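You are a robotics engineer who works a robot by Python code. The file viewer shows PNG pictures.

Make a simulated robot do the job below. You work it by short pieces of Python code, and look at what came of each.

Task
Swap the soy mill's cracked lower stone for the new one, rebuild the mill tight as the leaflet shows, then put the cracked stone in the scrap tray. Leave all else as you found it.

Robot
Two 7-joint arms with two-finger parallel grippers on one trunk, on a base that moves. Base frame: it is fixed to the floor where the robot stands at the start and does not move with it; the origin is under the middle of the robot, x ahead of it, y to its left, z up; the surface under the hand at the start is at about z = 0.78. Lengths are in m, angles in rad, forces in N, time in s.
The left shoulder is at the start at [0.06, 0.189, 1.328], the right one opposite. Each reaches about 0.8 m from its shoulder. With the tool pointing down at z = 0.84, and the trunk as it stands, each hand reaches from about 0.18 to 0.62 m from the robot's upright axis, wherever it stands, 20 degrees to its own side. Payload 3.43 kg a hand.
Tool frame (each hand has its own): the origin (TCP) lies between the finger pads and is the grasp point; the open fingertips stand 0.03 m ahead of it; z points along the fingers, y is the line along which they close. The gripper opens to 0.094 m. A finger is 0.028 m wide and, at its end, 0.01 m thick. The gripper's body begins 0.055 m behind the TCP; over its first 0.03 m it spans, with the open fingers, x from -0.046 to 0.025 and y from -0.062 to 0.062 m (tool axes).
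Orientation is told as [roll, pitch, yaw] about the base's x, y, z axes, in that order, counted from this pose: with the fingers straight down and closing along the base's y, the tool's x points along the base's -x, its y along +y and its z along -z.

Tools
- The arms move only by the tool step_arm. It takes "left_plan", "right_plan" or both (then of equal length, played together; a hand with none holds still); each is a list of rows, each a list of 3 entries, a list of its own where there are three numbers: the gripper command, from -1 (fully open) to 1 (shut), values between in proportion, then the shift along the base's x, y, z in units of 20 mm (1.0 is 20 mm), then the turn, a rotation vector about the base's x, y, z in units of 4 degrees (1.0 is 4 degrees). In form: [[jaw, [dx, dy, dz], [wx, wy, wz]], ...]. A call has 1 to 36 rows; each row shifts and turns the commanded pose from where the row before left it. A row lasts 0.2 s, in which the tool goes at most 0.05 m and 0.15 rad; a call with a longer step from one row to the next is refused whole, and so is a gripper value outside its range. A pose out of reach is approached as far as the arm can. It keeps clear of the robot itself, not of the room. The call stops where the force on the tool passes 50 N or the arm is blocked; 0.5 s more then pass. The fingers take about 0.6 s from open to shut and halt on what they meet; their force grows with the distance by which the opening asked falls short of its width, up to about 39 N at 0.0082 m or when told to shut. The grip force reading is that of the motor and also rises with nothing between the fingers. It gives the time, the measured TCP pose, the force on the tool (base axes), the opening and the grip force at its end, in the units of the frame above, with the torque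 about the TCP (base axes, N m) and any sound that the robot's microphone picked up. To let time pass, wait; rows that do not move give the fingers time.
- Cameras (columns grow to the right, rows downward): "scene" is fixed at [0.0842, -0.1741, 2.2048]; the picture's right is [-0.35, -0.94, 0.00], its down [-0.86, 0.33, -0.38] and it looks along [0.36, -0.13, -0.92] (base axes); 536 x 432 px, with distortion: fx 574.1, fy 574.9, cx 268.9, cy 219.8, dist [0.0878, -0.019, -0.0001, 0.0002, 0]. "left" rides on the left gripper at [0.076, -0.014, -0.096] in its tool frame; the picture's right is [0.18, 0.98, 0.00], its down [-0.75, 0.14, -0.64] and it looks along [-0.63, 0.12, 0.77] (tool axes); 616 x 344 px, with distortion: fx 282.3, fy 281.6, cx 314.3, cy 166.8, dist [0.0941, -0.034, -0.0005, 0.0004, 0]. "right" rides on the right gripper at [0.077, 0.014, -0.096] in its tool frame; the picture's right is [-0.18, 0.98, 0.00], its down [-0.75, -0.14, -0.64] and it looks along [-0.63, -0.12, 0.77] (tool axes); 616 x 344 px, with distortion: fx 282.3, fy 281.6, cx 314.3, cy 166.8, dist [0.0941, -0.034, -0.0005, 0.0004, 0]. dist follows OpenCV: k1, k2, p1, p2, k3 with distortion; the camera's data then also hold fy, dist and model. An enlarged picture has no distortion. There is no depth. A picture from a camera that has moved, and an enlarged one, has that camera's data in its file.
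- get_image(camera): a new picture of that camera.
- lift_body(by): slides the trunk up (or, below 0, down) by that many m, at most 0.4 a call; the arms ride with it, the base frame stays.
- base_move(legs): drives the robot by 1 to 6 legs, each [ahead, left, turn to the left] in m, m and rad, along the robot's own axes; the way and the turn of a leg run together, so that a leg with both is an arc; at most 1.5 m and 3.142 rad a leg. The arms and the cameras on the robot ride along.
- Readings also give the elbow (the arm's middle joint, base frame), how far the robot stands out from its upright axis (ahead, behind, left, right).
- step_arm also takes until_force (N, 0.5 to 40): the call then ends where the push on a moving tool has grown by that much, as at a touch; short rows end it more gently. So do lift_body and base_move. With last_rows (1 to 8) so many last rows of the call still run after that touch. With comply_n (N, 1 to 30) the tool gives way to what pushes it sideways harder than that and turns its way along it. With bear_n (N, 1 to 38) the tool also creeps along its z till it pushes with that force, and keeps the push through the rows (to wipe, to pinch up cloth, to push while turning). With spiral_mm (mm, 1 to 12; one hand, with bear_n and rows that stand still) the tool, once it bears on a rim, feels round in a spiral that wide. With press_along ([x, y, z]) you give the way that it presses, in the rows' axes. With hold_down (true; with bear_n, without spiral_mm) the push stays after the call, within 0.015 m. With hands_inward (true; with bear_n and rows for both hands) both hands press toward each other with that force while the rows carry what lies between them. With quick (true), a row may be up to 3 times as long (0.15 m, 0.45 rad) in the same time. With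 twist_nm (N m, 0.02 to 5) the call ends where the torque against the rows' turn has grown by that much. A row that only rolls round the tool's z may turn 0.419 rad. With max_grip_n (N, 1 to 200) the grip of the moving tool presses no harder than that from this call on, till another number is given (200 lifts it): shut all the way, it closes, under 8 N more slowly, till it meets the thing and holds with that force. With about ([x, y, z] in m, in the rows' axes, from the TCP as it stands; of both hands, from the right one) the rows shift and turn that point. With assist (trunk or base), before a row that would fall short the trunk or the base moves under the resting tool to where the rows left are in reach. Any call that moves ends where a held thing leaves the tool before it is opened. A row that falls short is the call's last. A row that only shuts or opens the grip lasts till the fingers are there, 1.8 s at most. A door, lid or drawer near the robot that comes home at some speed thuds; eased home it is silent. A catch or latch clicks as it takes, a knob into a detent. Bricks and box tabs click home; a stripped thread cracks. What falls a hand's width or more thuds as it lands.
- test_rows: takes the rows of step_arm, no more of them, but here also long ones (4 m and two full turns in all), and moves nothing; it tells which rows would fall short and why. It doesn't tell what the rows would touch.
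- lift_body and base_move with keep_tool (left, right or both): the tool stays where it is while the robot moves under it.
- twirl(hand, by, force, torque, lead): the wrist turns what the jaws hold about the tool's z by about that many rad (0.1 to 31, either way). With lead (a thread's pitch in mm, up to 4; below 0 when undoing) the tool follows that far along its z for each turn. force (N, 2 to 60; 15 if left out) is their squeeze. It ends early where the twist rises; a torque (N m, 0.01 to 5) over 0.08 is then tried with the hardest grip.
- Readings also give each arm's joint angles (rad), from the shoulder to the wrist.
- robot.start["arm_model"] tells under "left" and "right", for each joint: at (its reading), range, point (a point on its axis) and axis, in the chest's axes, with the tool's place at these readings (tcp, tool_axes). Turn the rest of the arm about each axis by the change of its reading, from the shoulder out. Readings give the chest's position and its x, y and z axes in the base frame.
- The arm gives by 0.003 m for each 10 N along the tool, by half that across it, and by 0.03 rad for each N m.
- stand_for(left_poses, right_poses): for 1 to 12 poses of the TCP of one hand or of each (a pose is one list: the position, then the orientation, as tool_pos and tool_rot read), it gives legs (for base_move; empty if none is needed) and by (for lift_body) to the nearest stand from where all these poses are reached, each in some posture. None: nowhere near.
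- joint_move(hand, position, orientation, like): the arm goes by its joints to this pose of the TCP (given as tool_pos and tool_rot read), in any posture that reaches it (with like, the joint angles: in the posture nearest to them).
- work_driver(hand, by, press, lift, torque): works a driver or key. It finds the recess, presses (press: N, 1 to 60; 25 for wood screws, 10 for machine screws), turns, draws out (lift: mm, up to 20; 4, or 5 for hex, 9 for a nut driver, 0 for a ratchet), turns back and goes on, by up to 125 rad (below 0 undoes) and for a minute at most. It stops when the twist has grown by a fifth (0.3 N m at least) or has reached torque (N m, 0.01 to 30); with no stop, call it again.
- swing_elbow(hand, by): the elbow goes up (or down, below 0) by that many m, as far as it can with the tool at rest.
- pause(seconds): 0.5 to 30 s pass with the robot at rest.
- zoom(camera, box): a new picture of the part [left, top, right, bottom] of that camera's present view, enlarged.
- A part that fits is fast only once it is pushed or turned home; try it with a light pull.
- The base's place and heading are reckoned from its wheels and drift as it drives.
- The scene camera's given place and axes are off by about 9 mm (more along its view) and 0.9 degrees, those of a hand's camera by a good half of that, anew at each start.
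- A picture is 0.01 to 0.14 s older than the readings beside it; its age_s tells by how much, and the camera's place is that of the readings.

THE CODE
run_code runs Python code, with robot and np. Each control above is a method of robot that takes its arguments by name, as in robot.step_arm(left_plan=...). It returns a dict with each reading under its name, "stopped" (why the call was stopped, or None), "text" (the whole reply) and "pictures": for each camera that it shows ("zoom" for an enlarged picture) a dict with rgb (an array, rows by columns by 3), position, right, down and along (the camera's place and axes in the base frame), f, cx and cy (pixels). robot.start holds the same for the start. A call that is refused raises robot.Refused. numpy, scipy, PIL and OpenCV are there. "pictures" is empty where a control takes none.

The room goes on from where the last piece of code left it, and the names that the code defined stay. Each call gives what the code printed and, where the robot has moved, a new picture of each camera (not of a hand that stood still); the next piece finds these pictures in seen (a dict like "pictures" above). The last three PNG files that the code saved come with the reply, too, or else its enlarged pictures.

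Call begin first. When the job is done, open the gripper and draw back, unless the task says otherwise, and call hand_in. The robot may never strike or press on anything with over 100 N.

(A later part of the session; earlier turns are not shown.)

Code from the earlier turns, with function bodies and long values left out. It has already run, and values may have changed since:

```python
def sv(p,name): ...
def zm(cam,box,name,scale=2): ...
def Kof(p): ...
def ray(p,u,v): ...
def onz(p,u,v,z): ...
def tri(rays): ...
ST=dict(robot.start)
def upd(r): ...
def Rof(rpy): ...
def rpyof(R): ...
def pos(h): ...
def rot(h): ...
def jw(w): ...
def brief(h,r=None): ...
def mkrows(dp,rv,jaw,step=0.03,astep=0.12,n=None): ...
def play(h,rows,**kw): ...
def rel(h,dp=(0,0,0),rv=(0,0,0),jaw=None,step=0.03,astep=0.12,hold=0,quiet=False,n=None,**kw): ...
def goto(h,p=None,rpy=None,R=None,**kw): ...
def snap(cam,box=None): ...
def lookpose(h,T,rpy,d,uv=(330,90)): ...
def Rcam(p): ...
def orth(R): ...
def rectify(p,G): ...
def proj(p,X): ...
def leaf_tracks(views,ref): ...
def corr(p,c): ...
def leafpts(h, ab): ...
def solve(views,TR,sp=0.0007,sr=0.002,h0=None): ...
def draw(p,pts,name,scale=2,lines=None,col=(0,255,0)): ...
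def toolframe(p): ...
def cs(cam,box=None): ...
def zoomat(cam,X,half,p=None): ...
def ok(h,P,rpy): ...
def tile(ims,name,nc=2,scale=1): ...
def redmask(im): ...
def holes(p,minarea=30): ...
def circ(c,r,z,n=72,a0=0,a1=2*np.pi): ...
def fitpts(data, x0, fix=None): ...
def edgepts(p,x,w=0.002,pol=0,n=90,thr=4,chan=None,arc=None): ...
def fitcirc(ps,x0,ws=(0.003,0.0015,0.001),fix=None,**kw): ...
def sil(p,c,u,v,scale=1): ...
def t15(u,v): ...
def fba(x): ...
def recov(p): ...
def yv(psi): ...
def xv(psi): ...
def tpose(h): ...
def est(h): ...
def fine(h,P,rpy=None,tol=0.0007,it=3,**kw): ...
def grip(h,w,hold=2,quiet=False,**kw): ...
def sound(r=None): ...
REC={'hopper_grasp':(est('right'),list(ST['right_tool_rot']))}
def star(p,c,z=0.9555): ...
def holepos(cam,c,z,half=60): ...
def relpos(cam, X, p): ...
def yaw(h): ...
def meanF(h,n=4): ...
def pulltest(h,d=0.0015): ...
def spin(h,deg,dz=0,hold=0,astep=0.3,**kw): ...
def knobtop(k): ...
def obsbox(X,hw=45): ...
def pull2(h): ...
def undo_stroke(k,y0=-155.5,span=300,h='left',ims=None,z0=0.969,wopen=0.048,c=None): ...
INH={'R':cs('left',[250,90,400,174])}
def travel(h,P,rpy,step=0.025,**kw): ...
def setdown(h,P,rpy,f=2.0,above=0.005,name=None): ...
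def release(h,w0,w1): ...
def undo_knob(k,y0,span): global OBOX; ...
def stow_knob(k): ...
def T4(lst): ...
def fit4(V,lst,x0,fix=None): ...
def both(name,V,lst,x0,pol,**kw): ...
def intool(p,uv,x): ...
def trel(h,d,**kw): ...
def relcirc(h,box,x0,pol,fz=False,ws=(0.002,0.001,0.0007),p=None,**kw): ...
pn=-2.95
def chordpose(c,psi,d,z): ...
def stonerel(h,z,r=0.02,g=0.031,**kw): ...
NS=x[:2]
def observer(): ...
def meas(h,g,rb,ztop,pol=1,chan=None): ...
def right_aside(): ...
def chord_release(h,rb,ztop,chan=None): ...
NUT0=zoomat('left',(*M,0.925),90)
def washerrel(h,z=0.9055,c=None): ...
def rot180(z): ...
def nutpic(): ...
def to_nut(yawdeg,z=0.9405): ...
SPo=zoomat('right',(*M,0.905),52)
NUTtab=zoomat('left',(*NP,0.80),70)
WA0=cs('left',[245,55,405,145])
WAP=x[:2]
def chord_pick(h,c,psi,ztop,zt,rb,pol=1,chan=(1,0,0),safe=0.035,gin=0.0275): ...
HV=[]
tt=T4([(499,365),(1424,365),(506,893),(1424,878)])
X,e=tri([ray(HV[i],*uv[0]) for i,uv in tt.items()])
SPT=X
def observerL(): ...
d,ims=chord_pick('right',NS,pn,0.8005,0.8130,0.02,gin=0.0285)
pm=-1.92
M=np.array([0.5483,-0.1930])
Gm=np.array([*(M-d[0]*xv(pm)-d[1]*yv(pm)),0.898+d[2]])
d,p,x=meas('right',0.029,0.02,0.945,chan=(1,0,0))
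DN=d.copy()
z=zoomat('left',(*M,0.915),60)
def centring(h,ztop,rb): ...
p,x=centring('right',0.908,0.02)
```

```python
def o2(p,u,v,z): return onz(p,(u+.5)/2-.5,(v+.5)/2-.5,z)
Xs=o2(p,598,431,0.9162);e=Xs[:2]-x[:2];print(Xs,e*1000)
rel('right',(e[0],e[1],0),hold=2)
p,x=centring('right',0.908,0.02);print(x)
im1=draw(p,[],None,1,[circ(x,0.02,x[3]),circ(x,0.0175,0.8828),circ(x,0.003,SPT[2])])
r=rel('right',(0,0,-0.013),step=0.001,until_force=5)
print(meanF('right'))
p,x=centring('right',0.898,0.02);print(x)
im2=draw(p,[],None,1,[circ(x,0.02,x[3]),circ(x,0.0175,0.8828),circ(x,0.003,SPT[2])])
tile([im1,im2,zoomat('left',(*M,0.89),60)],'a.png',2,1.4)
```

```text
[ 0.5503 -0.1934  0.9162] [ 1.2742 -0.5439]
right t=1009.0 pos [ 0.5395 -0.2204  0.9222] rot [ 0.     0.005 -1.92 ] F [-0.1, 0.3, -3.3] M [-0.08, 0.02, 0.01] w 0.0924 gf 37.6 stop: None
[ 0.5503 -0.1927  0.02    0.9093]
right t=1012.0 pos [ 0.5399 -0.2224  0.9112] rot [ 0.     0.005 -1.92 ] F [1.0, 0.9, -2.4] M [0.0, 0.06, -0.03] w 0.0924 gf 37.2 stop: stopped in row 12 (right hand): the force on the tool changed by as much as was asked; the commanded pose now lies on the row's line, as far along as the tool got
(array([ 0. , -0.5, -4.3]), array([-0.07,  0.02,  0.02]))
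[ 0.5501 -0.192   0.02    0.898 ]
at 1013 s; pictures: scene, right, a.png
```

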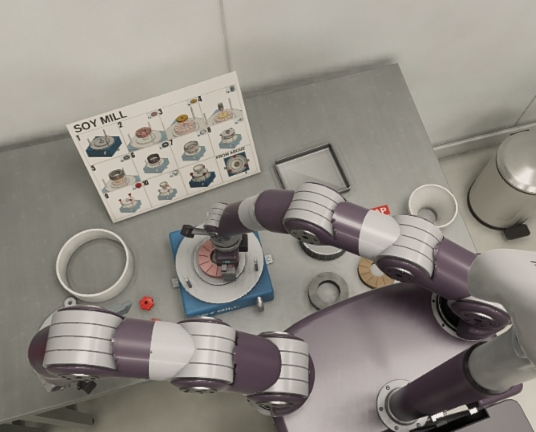

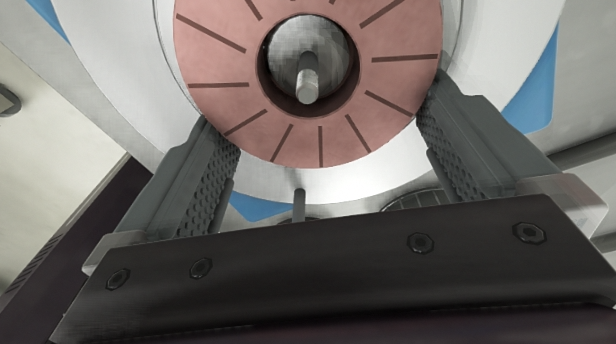

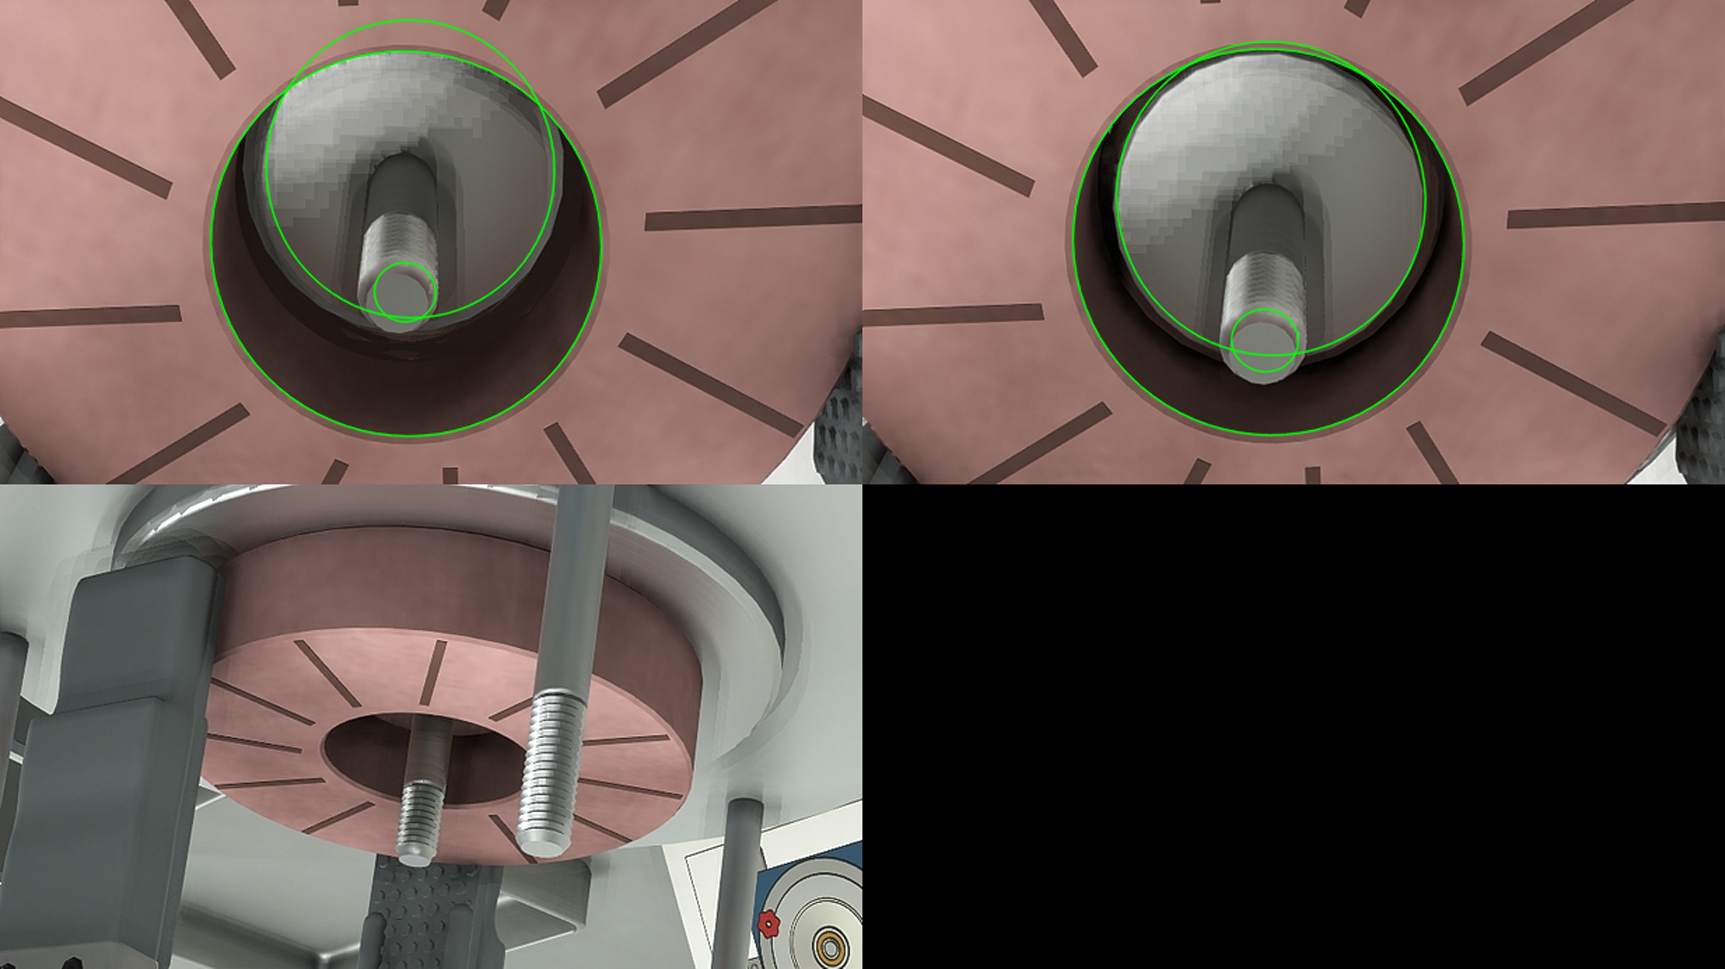

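```python
rel('right',(0,0,-0.0007),hold=3)
d,p,x=chord_release('right',0.02,0.898,chan=(1,-1,0))
rel('right',(0,0,1.0-pos('right')[2]),step=0.015,quiet=True)
travel('right',(0.56,-0.48,1.02),(0,0,-1.3))
z=zoomat('left',(*M,0.89),60)
draw(z,[],'a.png',2,[circ(M,0.05,0.898),circ(M,0.05,0.878)])
travel('right',(0.52,-0.66,1.06),(0,0,0));right_aside()
sv(p,'b.png')
```

```text
right t=1013.8 pos [ 0.5399 -0.2224  0.9112] rot [ 0.     0.005 -1.92 ] F [0.6, 0.6, -3.0] M [-0.07, 0.09, 0.0] w 0.0924 gf 37.2 stop: None
centre [ 0.5487 -0.1936  0.8991] in tool mm [37.0847  0.2782 48.3926] 0.04 104
at 1028 s; pictures: scene, right, a.png, b.png
```

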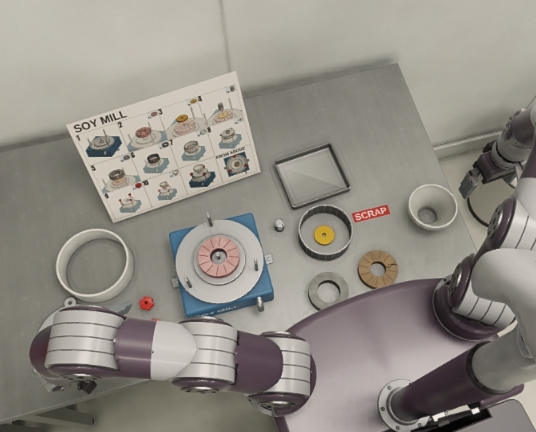

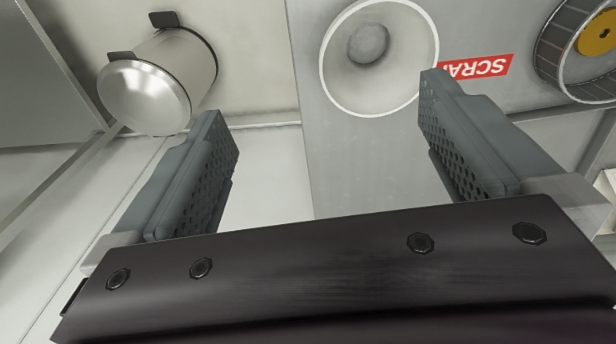

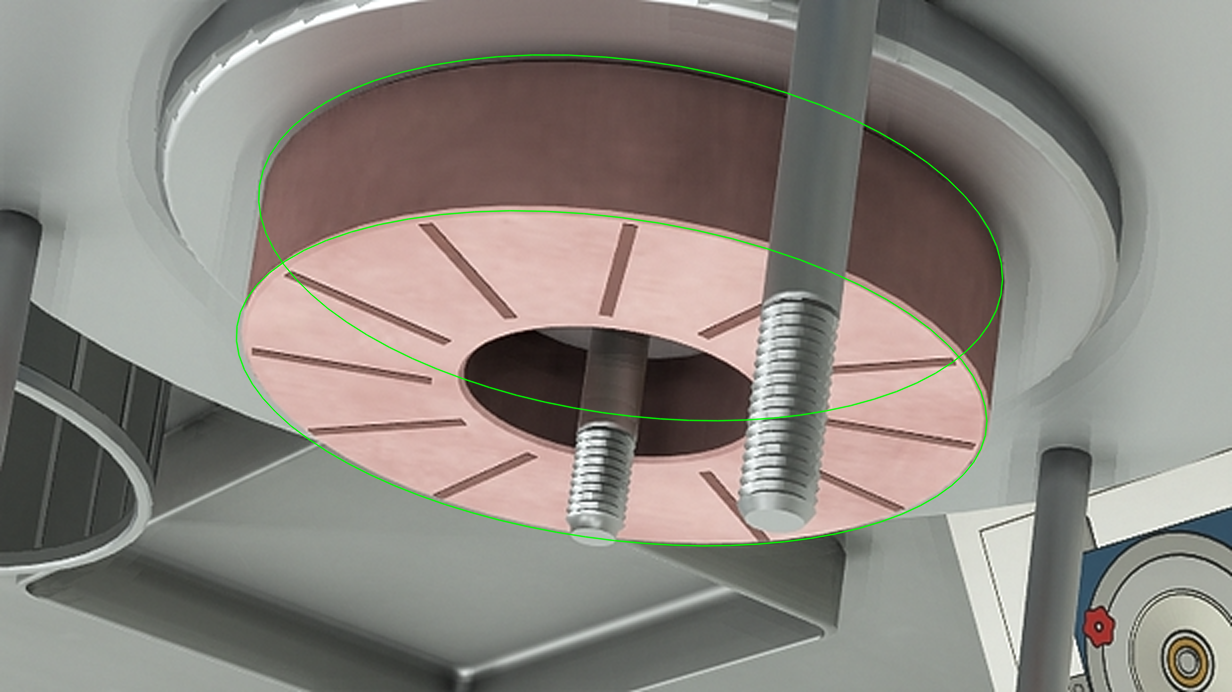

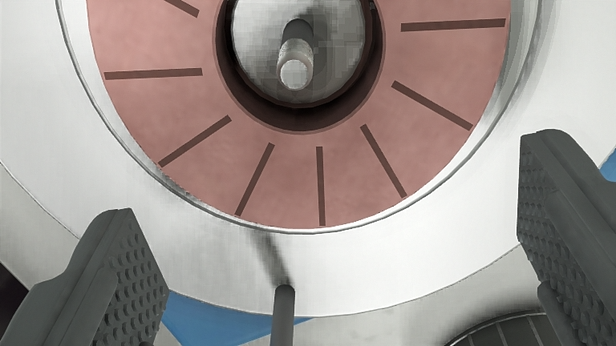

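```python
travel('left',(0.45,0.0,1.06),(0,-0.3,-0.6))
travel('left',(0.5,-0.1,1.05),(0,0,0))
travel('left',(0.53,-0.38,1.03),(0,0,0),jaw=jw(0.066))
travel('left',(*WAP,0.92),(0,0,0))
fine('left',(*WAP,0.875),(0,0,0),it=2)
d,p,x=washerrel('left',0.7875,WAP)
assert np.linalg.norm(x[:2]-WAP)<0.004
trel('left',(d[0],d[1],0),quiet=True)
r=rel('left',(0,0,-0.045),step=0.008,until_force=3,hold=1,quiet=True);assert not r['stopped']
d,p,x=washerrel('left',0.7875,WAP)
d,p,x=relcirc('left',None,[*x[:2],0.0268,0.7875],-1,p=p,chan=(1,0,-1),ws=(0.002,0.001))
trel('left',(d[0]*0.8,d[1]*0.8,0),quiet=True)
rel('left',(0,0,-0.012),step=0.005,quiet=True)
r=rel('left',(0,0,-0.012),step=0.001,until_force=2)
rel('left',(0,0,0.0015),hold=2,quiet=True)
grip('left',0.058,hold=1,quiet=True)
grip('left',None,hold=4)
rel('left',(0,0,0.01),step=0.004,hold=1)
WA1=cs('left',[245,55,405,145])
tile([WA0,WA1],'a.png',2,1.4)
```

```text
fine left err mm [-0.8574  0.5493 -0.941 ] rot [0.002, 0.001, -0.001] F [0.2, -0.5, -0.3] j [-0.644, 1.154, 0.061, 1.609, 0.0, 0.318, 0.641]
centre [ 0.5457 -0.4749  0.7875] in tool mm [-0.0336 -1.2462 86.716 ] 0.31 137
centre [ 0.5461 -0.4757  0.7875] in tool mm [ 0.3955 -0.506  41.3346] 0.06 141
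centre [ 0.5464 -0.4756  0.7871] in tool mm [ 0.1405 -0.4323 41.7228] 0.1 142
left t=1044.5 pos [ 0.5478 -0.4751  0.8107] rot [ 0.002  0.001 -0.001] F [0.4, -0.3, 0.1] M [0.0, -0.02, -0.03] w 0.066 gf 0.0 stop: stopped in row 8 (left hand): the force on the tool changed by as much as was asked; the commanded pose now lies on the row's line, as far along as the tool got
left t=1047.5 pos [ 0.5475 -0.4756  0.8133] rot [ 0.002 -0.002  0.007] F [0.3, -0.4, 0.3] M [0.01, 0.05, 0.02] w 0.0531 gf 38.8 stop: None
left t=1048.4 pos [ 0.5478 -0.475   0.8214] rot [ 0.002 -0.002  0.007] F [-0.5, 0.1, -1.4] M [0.02, 0.0, -0.01] w 0.0531 gf 39.1 stop: None
at 1048 s; pictures: scene, left, a.png
```

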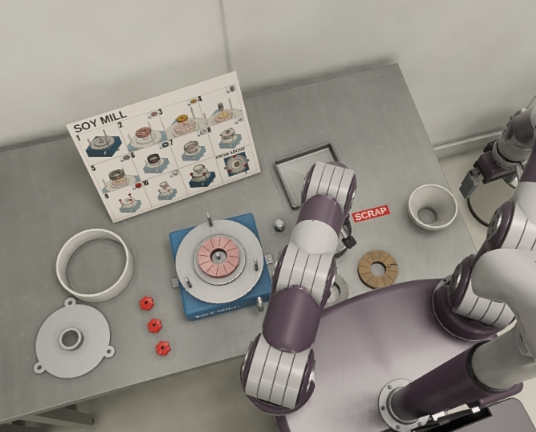

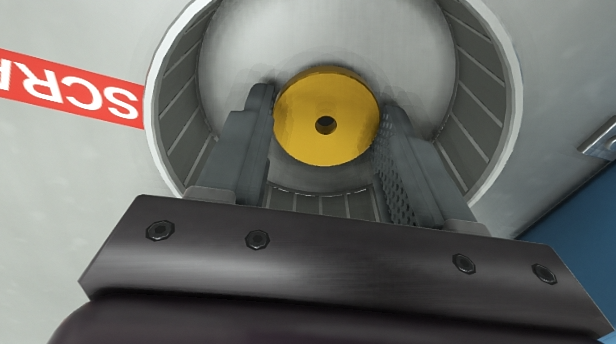

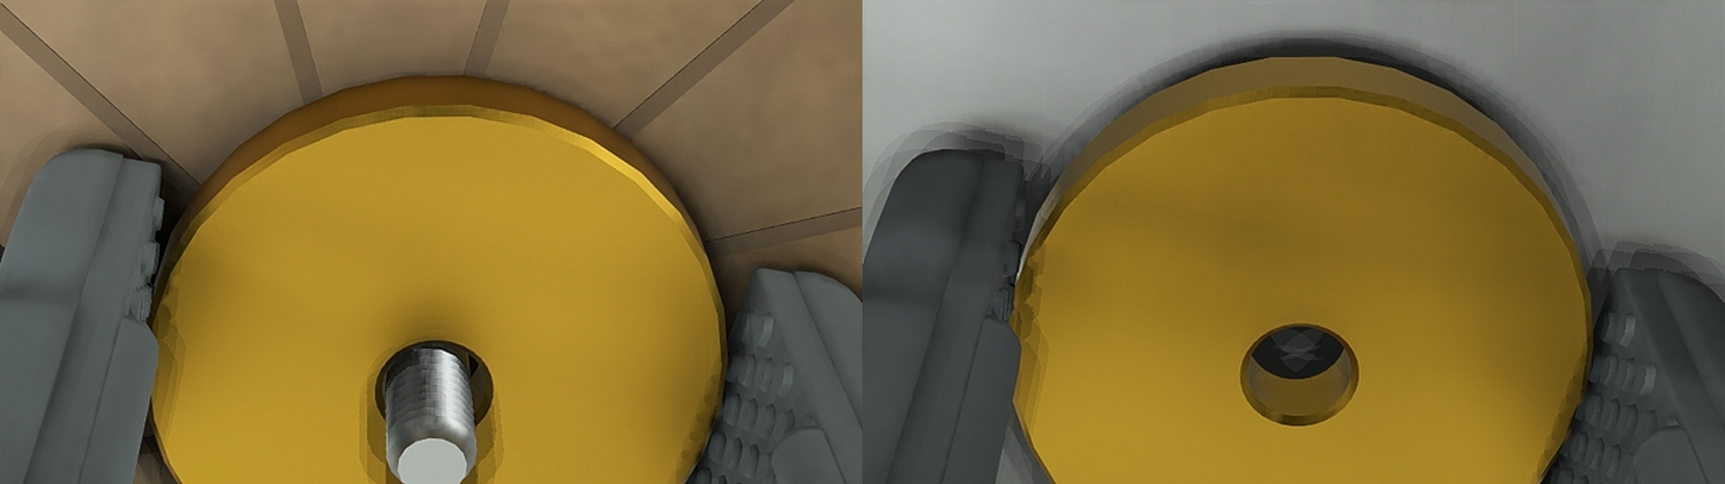

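```python
def inhand(h,box,g0,r,pol,chan,ws=(0.002,0.001,0.0007),**kw):
    p=cs(h,box);tp,tR=toolframe(p['raw']);cc=tp+tR@np.array(g0)
    return relcirc(h,None,[cc[0],cc[1],r,cc[2]],pol,p=p,chan=chan,ws=ws,**kw)
dW,p,x=inhand('left',[245,55,405,175],(0,0,0.025),0.0055,1,(1,1,0),ws=(0.0015,0.0008))
dW2,p,x=inhand('left',[215,50,435,175],(0,0,0.025),0.0268,-1,(1,0,-1),arc=(-1.2,1.2))
rel('left',(0,0,1.02-pos('left')[2]),step=0.02,quiet=True)
travel('left',(*M,1.02),(0,0,0))
observer()
travel('left',(*M,0.965),(0,0,0),step=0.015)
fine('left',(M[0]+0.0005,M[1],0.9535),(0,0,0))
def stonerel2():
    return relcirc('left',[180,0,470,162],[*M,0.0498,0.8975],-1,chan=(1,-1,0),ws=(0.003,0.0015,0.0008))
d,p,x=stonerel2()
OBOX=obsbox((*M,0.918),35)
z=cs('right',OBOX)
tile([draw(p,[],None,1,[circ(x,0.0498,x[3])]),z],'a.png',2,1.4)
```

```text
centre [ 0.5464 -0.4748  0.7982] in tool mm [-0.1862  0.1173 24.9815] 0.01 180
centre [ 0.5465 -0.4747  0.7976] in tool mm [-0.3039  0.1521 25.5453] 0.04 180
[ 0.4551 -0.4614  1.0269]
right t=1057.4 pos [ 0.4546 -0.4623  1.0294] rot [-0.002 -0.796  1.349] F [-0.9, -0.3, 0.1] M [-0.01, -0.01, 0.0] w 0.0943 gf 0.1 stop: None
[0.037, -0.162, 1.288, 1.84, 1.585, 0.778, -2.897]
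fine left err mm [ 0.4834 -0.8625 -0.345 ] rot [-0.002, -0.009, 0.004] F [1.1, 0.3, -1.5] j [0.073, 0.73, 0.243, 1.981, 0.007, 0.18, -0.079]
centre [ 0.5474 -0.1944  0.8968] in tool mm [ 1.1562 -0.3546 56.6531] 0.09 84
at 1061 s; pictures: scene, right, left, a.png
```

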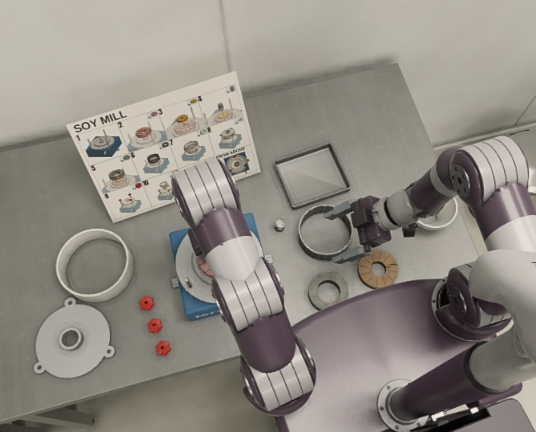

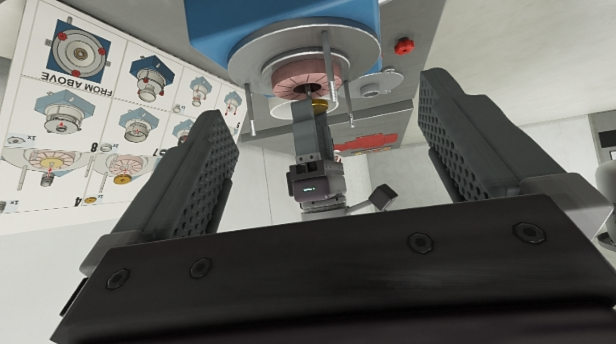

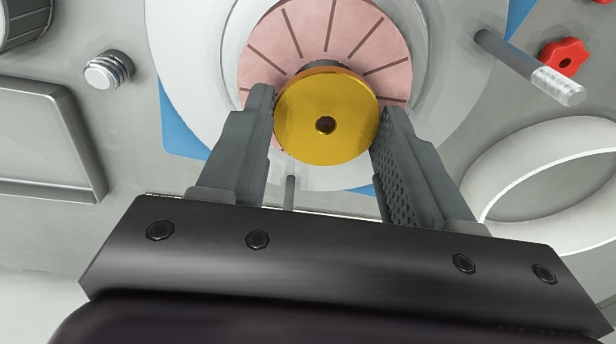

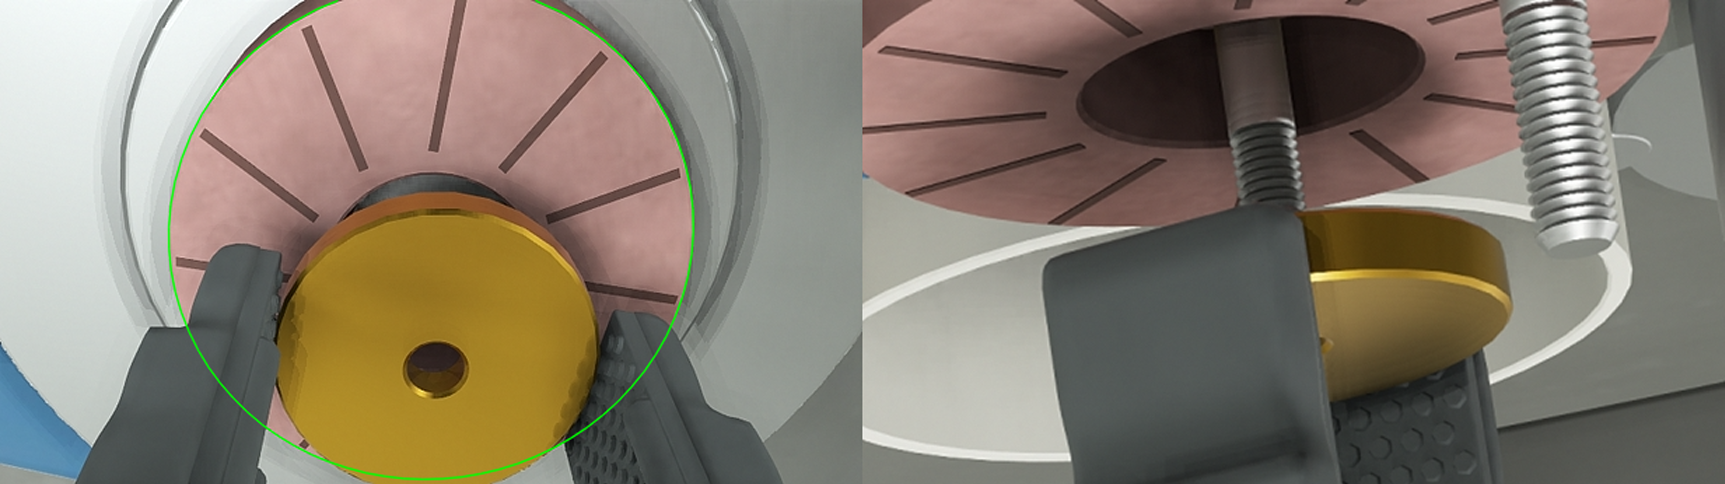

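```python
def offs(p,x,dh):
    tp,tR=toolframe(p['raw']);return np.array(x[:2])-(tp+tR@dh)[:2]
e=offs(p,x,dW);print(e*1000)
rel('left',(e[0],e[1],0),rv=(0.001,0.005,0),hold=2,quiet=True)
d,p,x=stonerel2();e=offs(p,x,dW);print(e*1000,ST['left_tool_rot'])
if np.abs(e).max()>0.0005:
    rel('left',(e[0]*0.8,e[1]*0.8,0),hold=2,quiet=True)
    d,p,x=stonerel2();e=offs(p,x,dW);print(e*1000)
r=rel('left',(0,0,-0.027),step=0.001,until_force=3)
print(meanF('left'),est('left'))
tile([cs('left',[245,75,405,165]),cs('right',OBOX)],'a.png',2,1.4)
```

```text
[-1.1366 -0.4426]
centre [ 0.5477 -0.1939  0.8971] in tool mm [ 0.4177  0.1204 56.5018] 0.08 92
[-0.6839  0.1401] [0.003, 0.0, 0.004]
centre [ 0.5482 -0.1926  0.8967] in tool mm [-0.7169 -0.3646 56.7996] 0.09 89
[ 0.4119 -0.3755]
left t=1064.2 pos [ 0.5506 -0.1928  0.9488] rot [ 0.003 -0.002  0.004] F [2.1, 0.8, -1.0] M [0.0, -0.03, 0.0] w 0.0531 gf 39.2 stop: stopped in row 8 (left hand): the force on the tool changed by as much as was asked; the commanded pose now lies on the row's line, as far along as the tool got
(array([ 1.3,  0.8, -1.6]), array([ 0.04, -0.05, -0.02])) [ 0.5494 -0.193   0.9482]
at 1065 s; pictures: scene, left, a.png
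```

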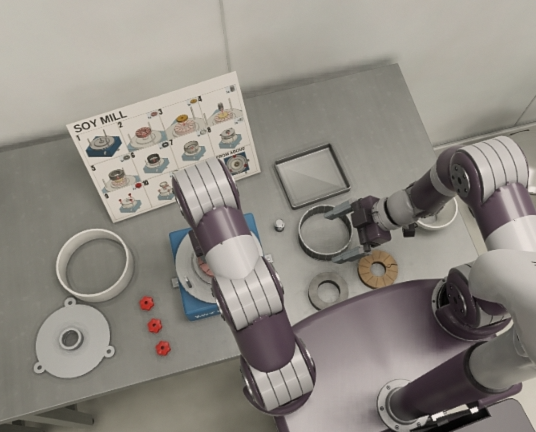

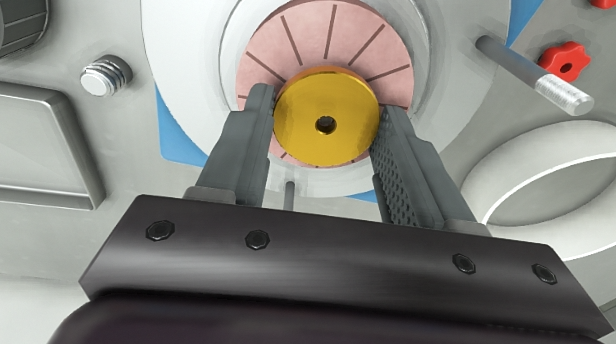

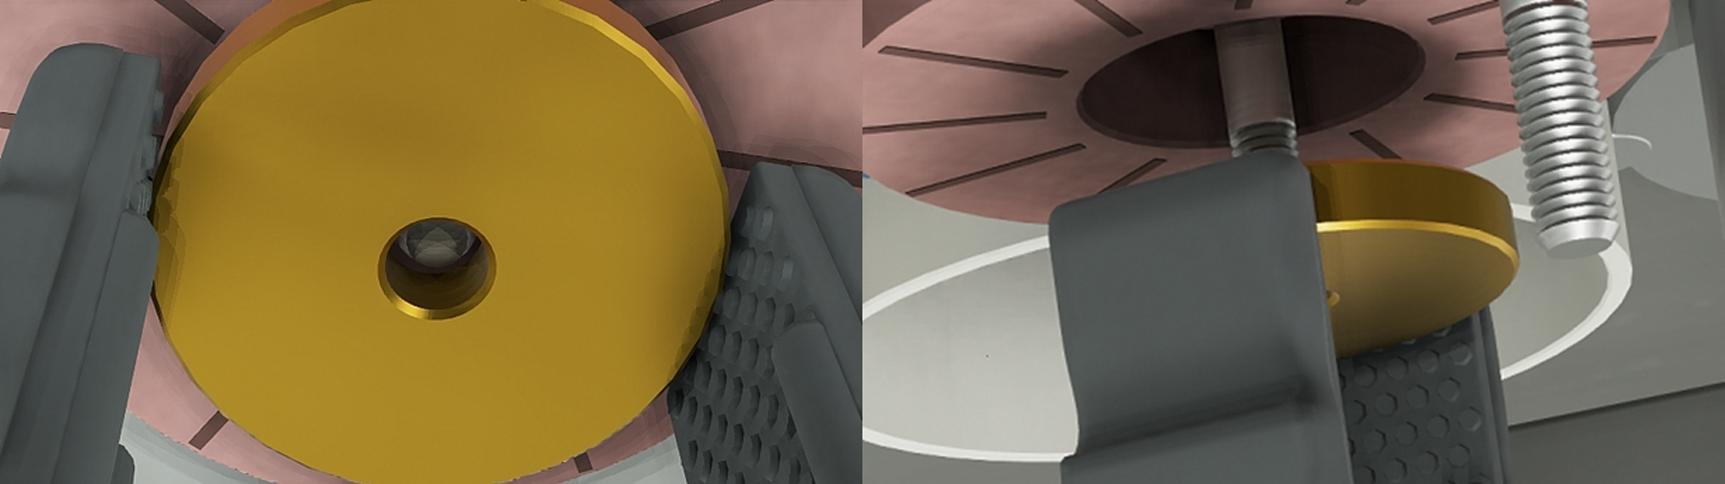

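```python
d,p,x=stonerel2();e=offs(p,x,dW);print(e*1000)
rel('left',(0.0005,0.0002,0),hold=3)
r=rel('left',(0,0,-0.021),step=0.001,until_force=4)
print(meanF('left'),est('left'))
tile([cs('left',[245,75,405,165]),cs('right',OBOX)],'a.png',2,1.4)
```

```text
centre [ 0.5489 -0.1931  0.896 ] in tool mm [-0.733  -0.0949 51.5003] 0.1 86
[ 0.5079 -0.0963]
left t=1066.0 pos [ 0.5506 -0.1929  0.9488] rot [ 0.003 -0.002  0.004] F [1.9, 1.1, -0.8] M [0.02, -0.05, -0.02] w 0.0531 gf 38.6 stop: None
left t=1069.8 pos [ 0.5494 -0.1922  0.9354] rot [0.003 0.    0.004] F [-1.0, 0.9, 0.0] M [0.0, -0.01, -0.03] w 0.0531 gf 38.7 stop: stopped in row 16 (left hand): the force on the tool changed by as much as was asked; the commanded pose now lies on the row's line, as far along as the tool got
(array([1.1, 0.2, 0. ]), array([-0.01,  0.  , -0.04])) [ 0.548  -0.1928  0.9356]
at 1071 s; pictures: scene, left, a.png
```

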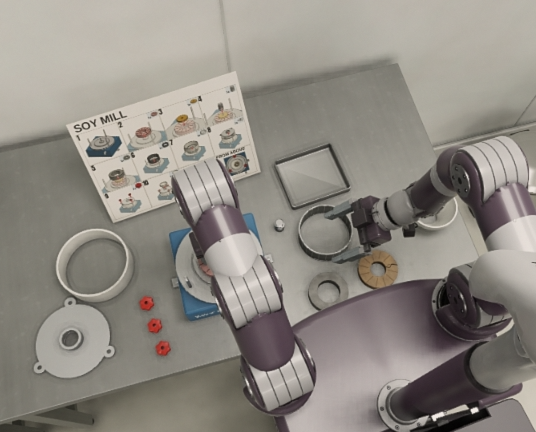

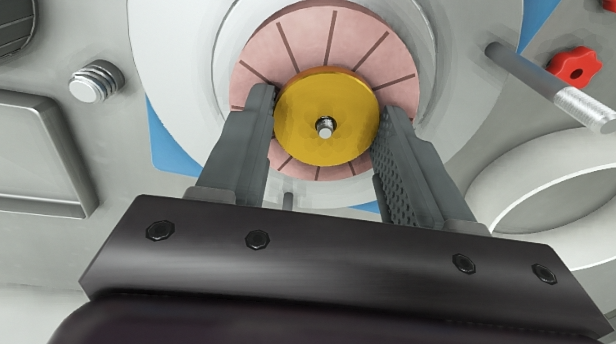

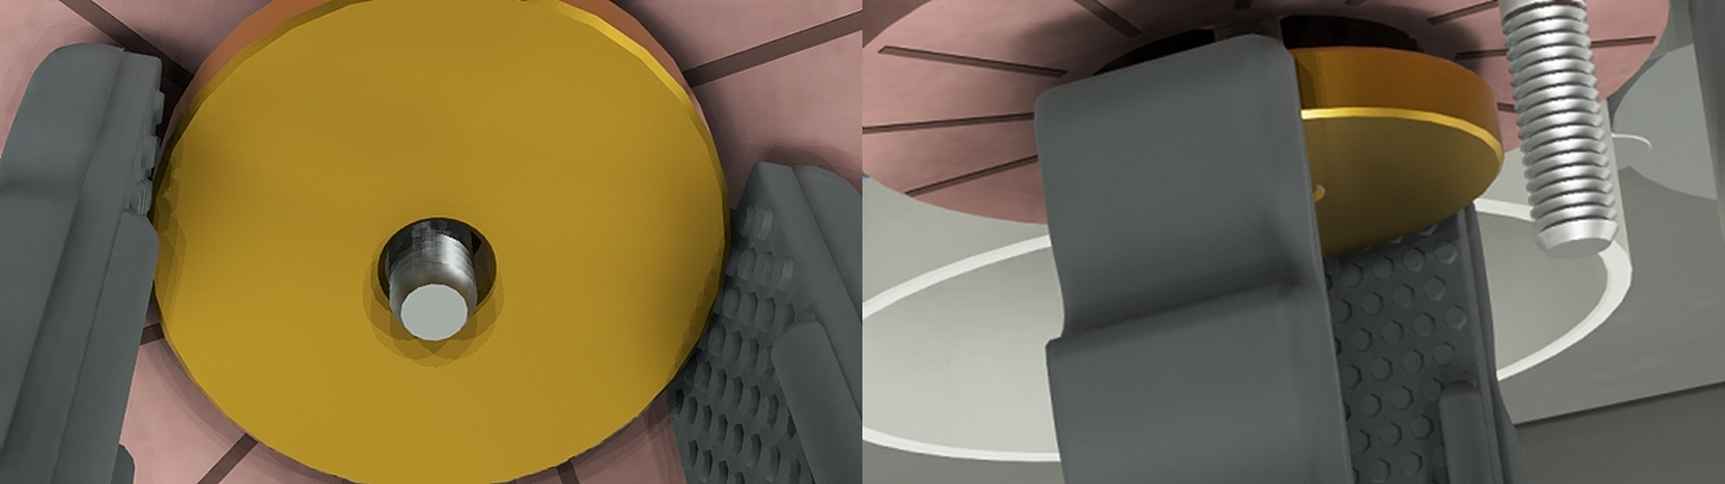

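```python
r=rel('left',(0,0,-0.008),step=0.001,until_force=7)
print(est('left'))
rel('left',(0,0,-0.0005),hold=2)
release('left',0.0531,0.066)
rel('left',(0,0,0.03),step=0.008,hold=1,quiet=True)
d,p,x=washerrel('left')
d,p,x=relcirc('left',None,[*x[:2],0.0268,0.9055],-1,p=p,chan=(0,1,-1),ws=(0.002,0.001))
z=zoomat('right',(*M,0.905),52)
tile([p,z,SPo],'a.png',2,1.4)
```

```text
left t=1071.9 pos [ 0.5493 -0.1924  0.9355] rot [0.003 0.    0.004] F [-0.1, -0.8, -0.9] M [-0.03, -0.05, 0.0] w 0.0531 gf 39.1 stop: stopped in row 4 (left hand): the force on the tool changed by as much as was asked; the commanded pose now lies on the row's line, as far along as the tool got
[ 0.5479 -0.193   0.9357]
left t=1072.6 pos [ 0.5496 -0.1924  0.9354] rot [0.003 0.    0.004] F [0.6, 0.2, -2.3] M [0.0, -0.02, 0.0] w 0.0531 gf 38.7 stop: None
centre [ 0.5473 -0.1935  0.9055] in tool mm [ 0.9935 -0.2281 59.095 ] 0.16 144
centre [ 0.548  -0.1932  0.9041] in tool mm [ 0.2175 -0.0043 60.4866] 0.06 145
at 1076 s; pictures: scene, left, a.png
```

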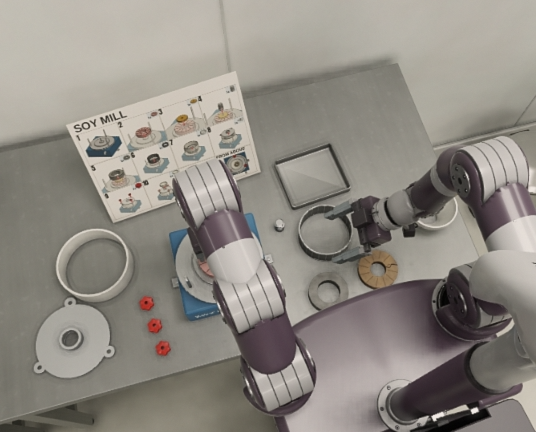

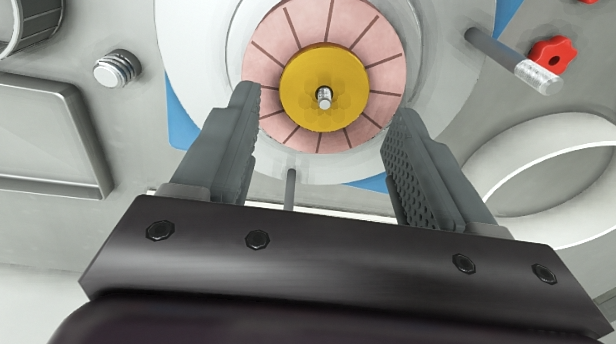

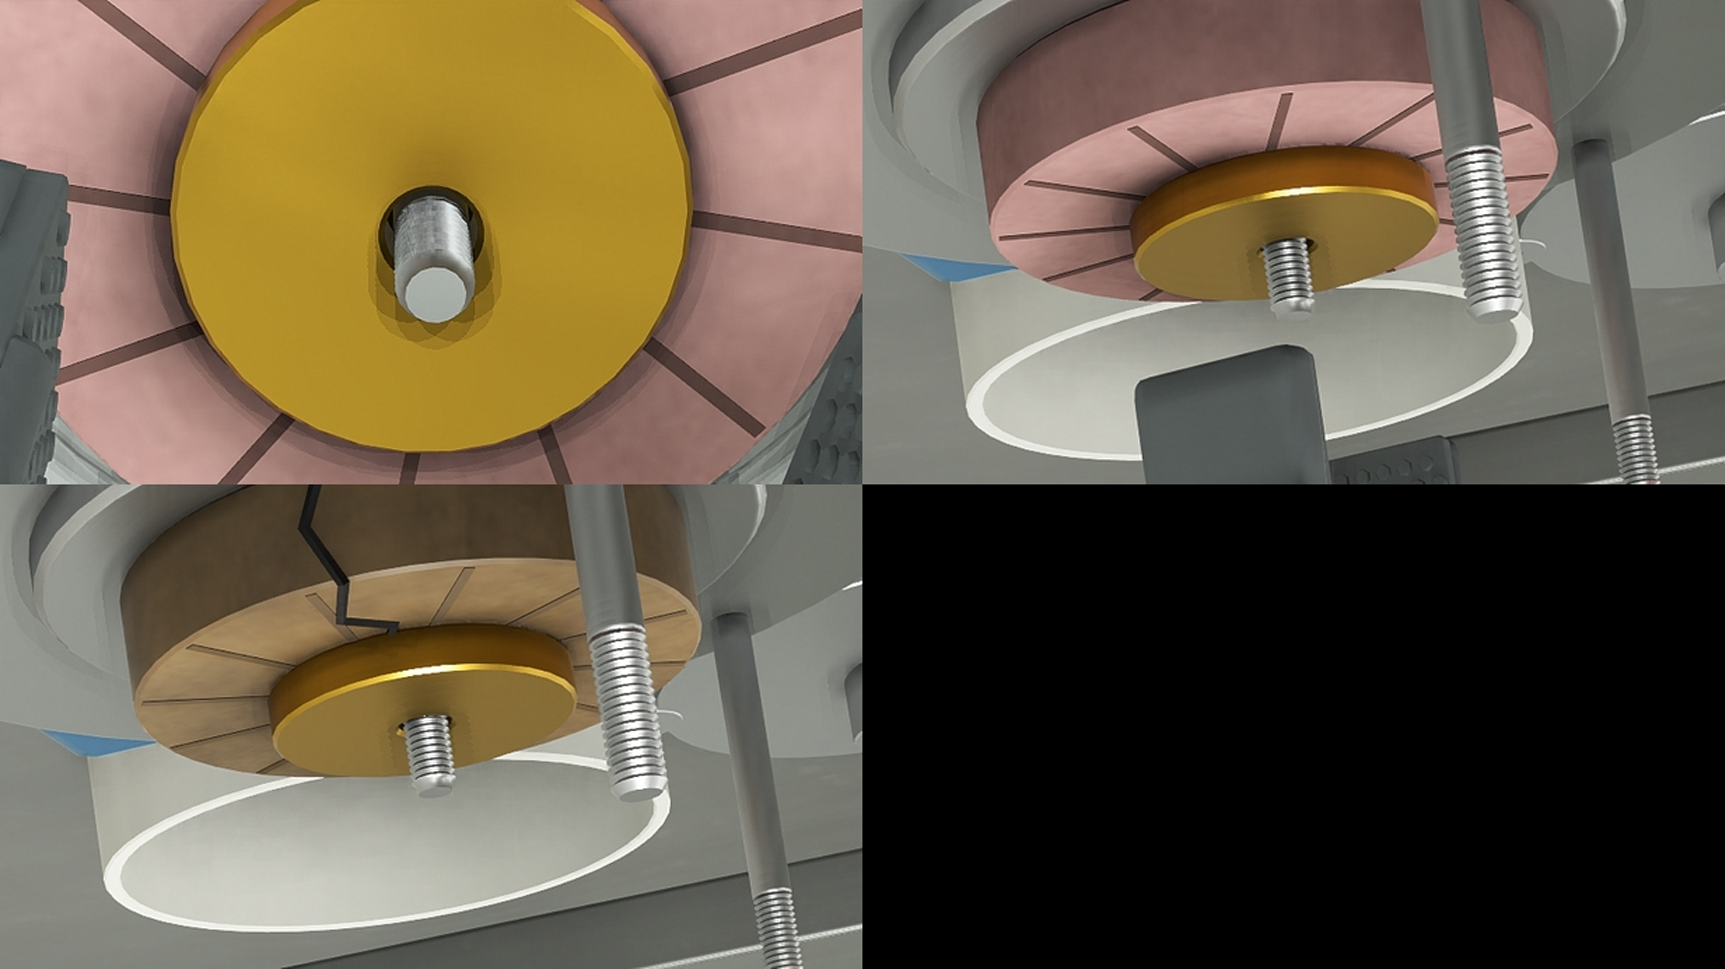

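```python
rel('left',(0,0,1.02-pos('left')[2]),step=0.02,quiet=True)
right_aside()
NP=REC['nut_place'][0][:2]
travel('left',(*NP,1.02),(0,0,0),jaw=jw(0.042))
travel('left',(*NP,0.90),(0,0,0))
fine('left',(*NP,0.862),(0,0,0),it=2)
p=zoomat('left',(*NP,0.80),70)
def nutfit(p,c,z):
    x,e,n=fitcirc([p],[c[0],c[1],0.009,z],pol=0,fix={3:z},ws=(0.002,0.001,0.0006),n=120)
    return x,e,n
print(nutfit(p,NP,0.8145),nutfit(NUTtab,NP,0.8145),nutfit(NUT0,M,0.9405))
x,e,n=nutfit(p,NP,0.8145)
tile([NUTtab,draw(p,[],None,1,[circ(x,x[2],x[3]),circ(x,0.0133,0.78)])],'a.png',2,1.4)
```

```text
fine left err mm [0.0196 0.4918 0.5283] rot [-0.004, 0.0, -0.004] F [0.8, -0.6, -1.3] j [-0.361, 1.133, 0.201, 1.461, 0.016, 0.342, 0.34]
(array([ 0.6111, -0.372 ,  0.009 ,  0.8145]), 0.03, 106) (array([ 0.6102, -0.3731,  0.0089,  0.8145]), 0.07, 113) (array([ 0.5485, -0.1935,  0.0098,  0.9405]), 0.24, 94)
at 1087 s; pictures: scene, right, left, a.png
```

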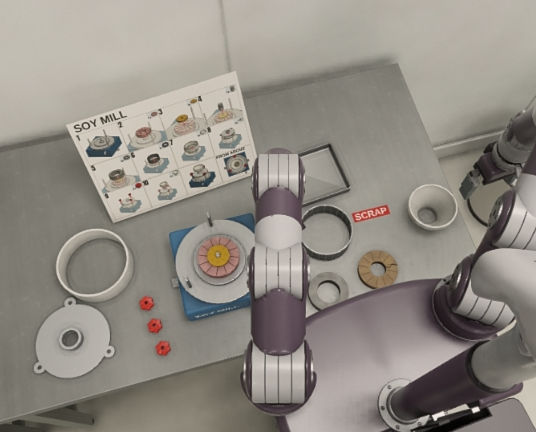

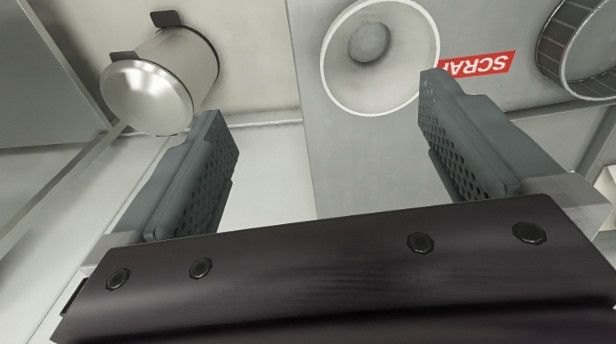

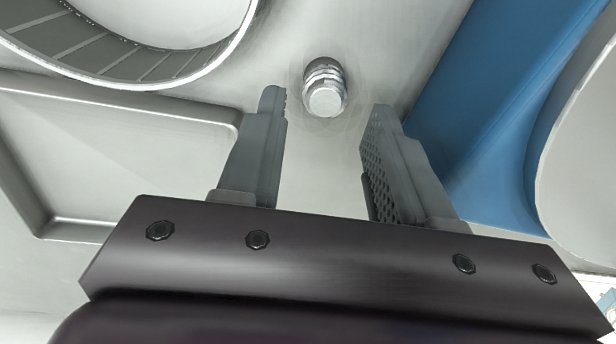

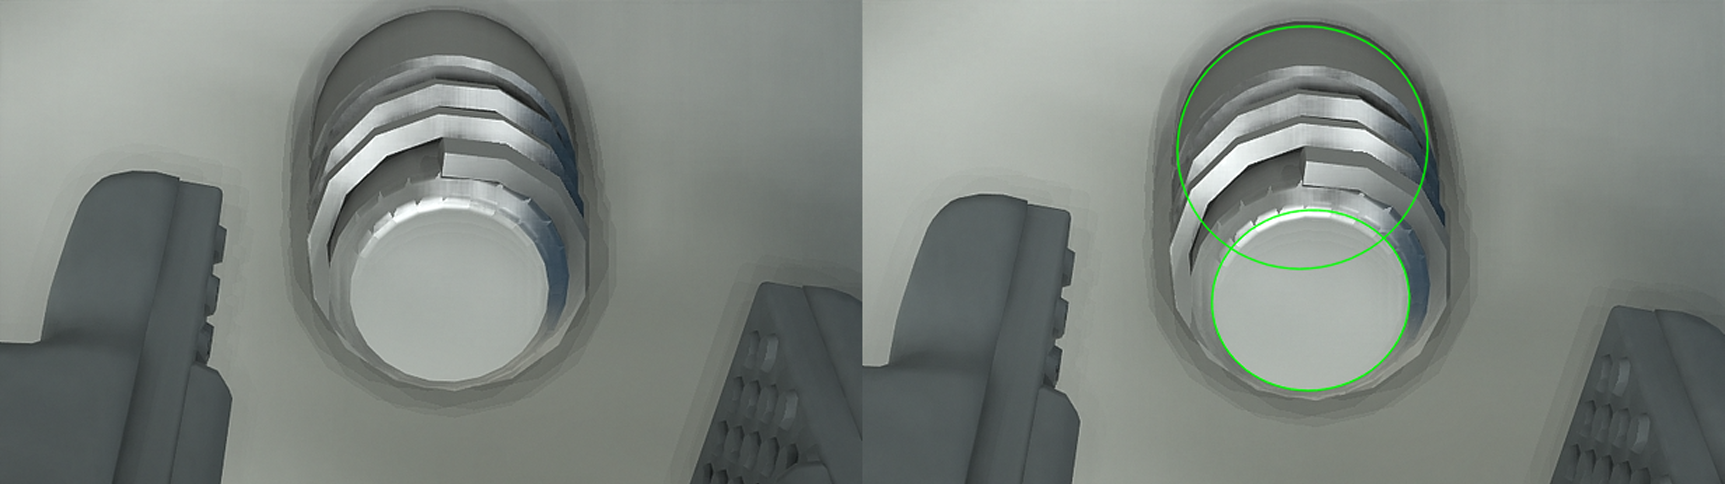

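```python
def nutrel(z,c,fz=True):
    p=zoomat('left',(*c[:2],z),55)
    return relcirc('left',None,[c[0],c[1],0.009,z],-1,p=p,fz=fz,ws=(0.002,0.001,0.0006))
tp,tR=toolframe(p['raw']);e=x[:2]-tp[:2];print(e*1000)
rel('left',(e[0],e[1],0),quiet=True)
r=rel('left',(0,0,0.8175-est('left')[2]),step=0.006,until_force=3,hold=1);assert not r['stopped']
for i in range(2):
    d,p,x=nutrel(0.814,x)
    if np.abs(d[:2]).max()<0.0005: break
    trel('left',(d[0]*0.8,d[1]*0.8,0),hold=1,quiet=True)
grip('left',0.032,hold=1,quiet=True)
grip('left',None,hold=4)
zg=est('left')[2];print('zg',zg)
dN,p,x=nutrel(0.814,x)
dN2,p,x2=nutrel(0.814,x,fz=False)
rel('left',(0,0,0.012),step=0.004,hold=1)
tile([INH['N'],nutpic(),draw(p,[],None,1,[circ(x,x[2],x[3])])],'a.png',2,1.4)
```

```text
[-0.3157  0.1729]
left t=1090.2 pos [ 0.6112 -0.3722  0.8169] rot [-0.004  0.002 -0.004] F [0.4, 0.1, 0.0] M [0.03, 0.01, 0.0] w 0.0421 gf 0.0 stop: None
centre [ 0.6116 -0.3728  0.814 ] in tool mm [-1.3014 -0.2828  3.4365] 0.12 176
centre [ 0.611  -0.3717  0.814 ] in tool mm [ 0.2819 -0.3717  3.2914] 0.09 171
left t=1092.9 pos [ 0.6134 -0.3727  0.8183] rot [-0.002  0.002 -0.003] F [-0.2, 0.2, 0.6] M [0.01, 0.02, -0.02] w 0.0258 gf 39.3 stop: None
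zg 0.8176727306921512
centre [ 0.6107 -0.3733  0.814 ] in tool mm [0.8916 0.3189 3.0463] 0.17 125
centre [ 0.6028 -0.3749  0.824 ] in tool mm [ 8.7532 -1.3083 -6.9601] 0.12 135
left t=1093.8 pos [ 0.6129 -0.3726  0.8298] rot [-0.002  0.002 -0.003] F [-0.1, 0.2, -0.6] M [0.01, -0.01, -0.01] w 0.0258 gf 39.0 stop: None
at 1094 s; pictures: scene, left, a.png
```

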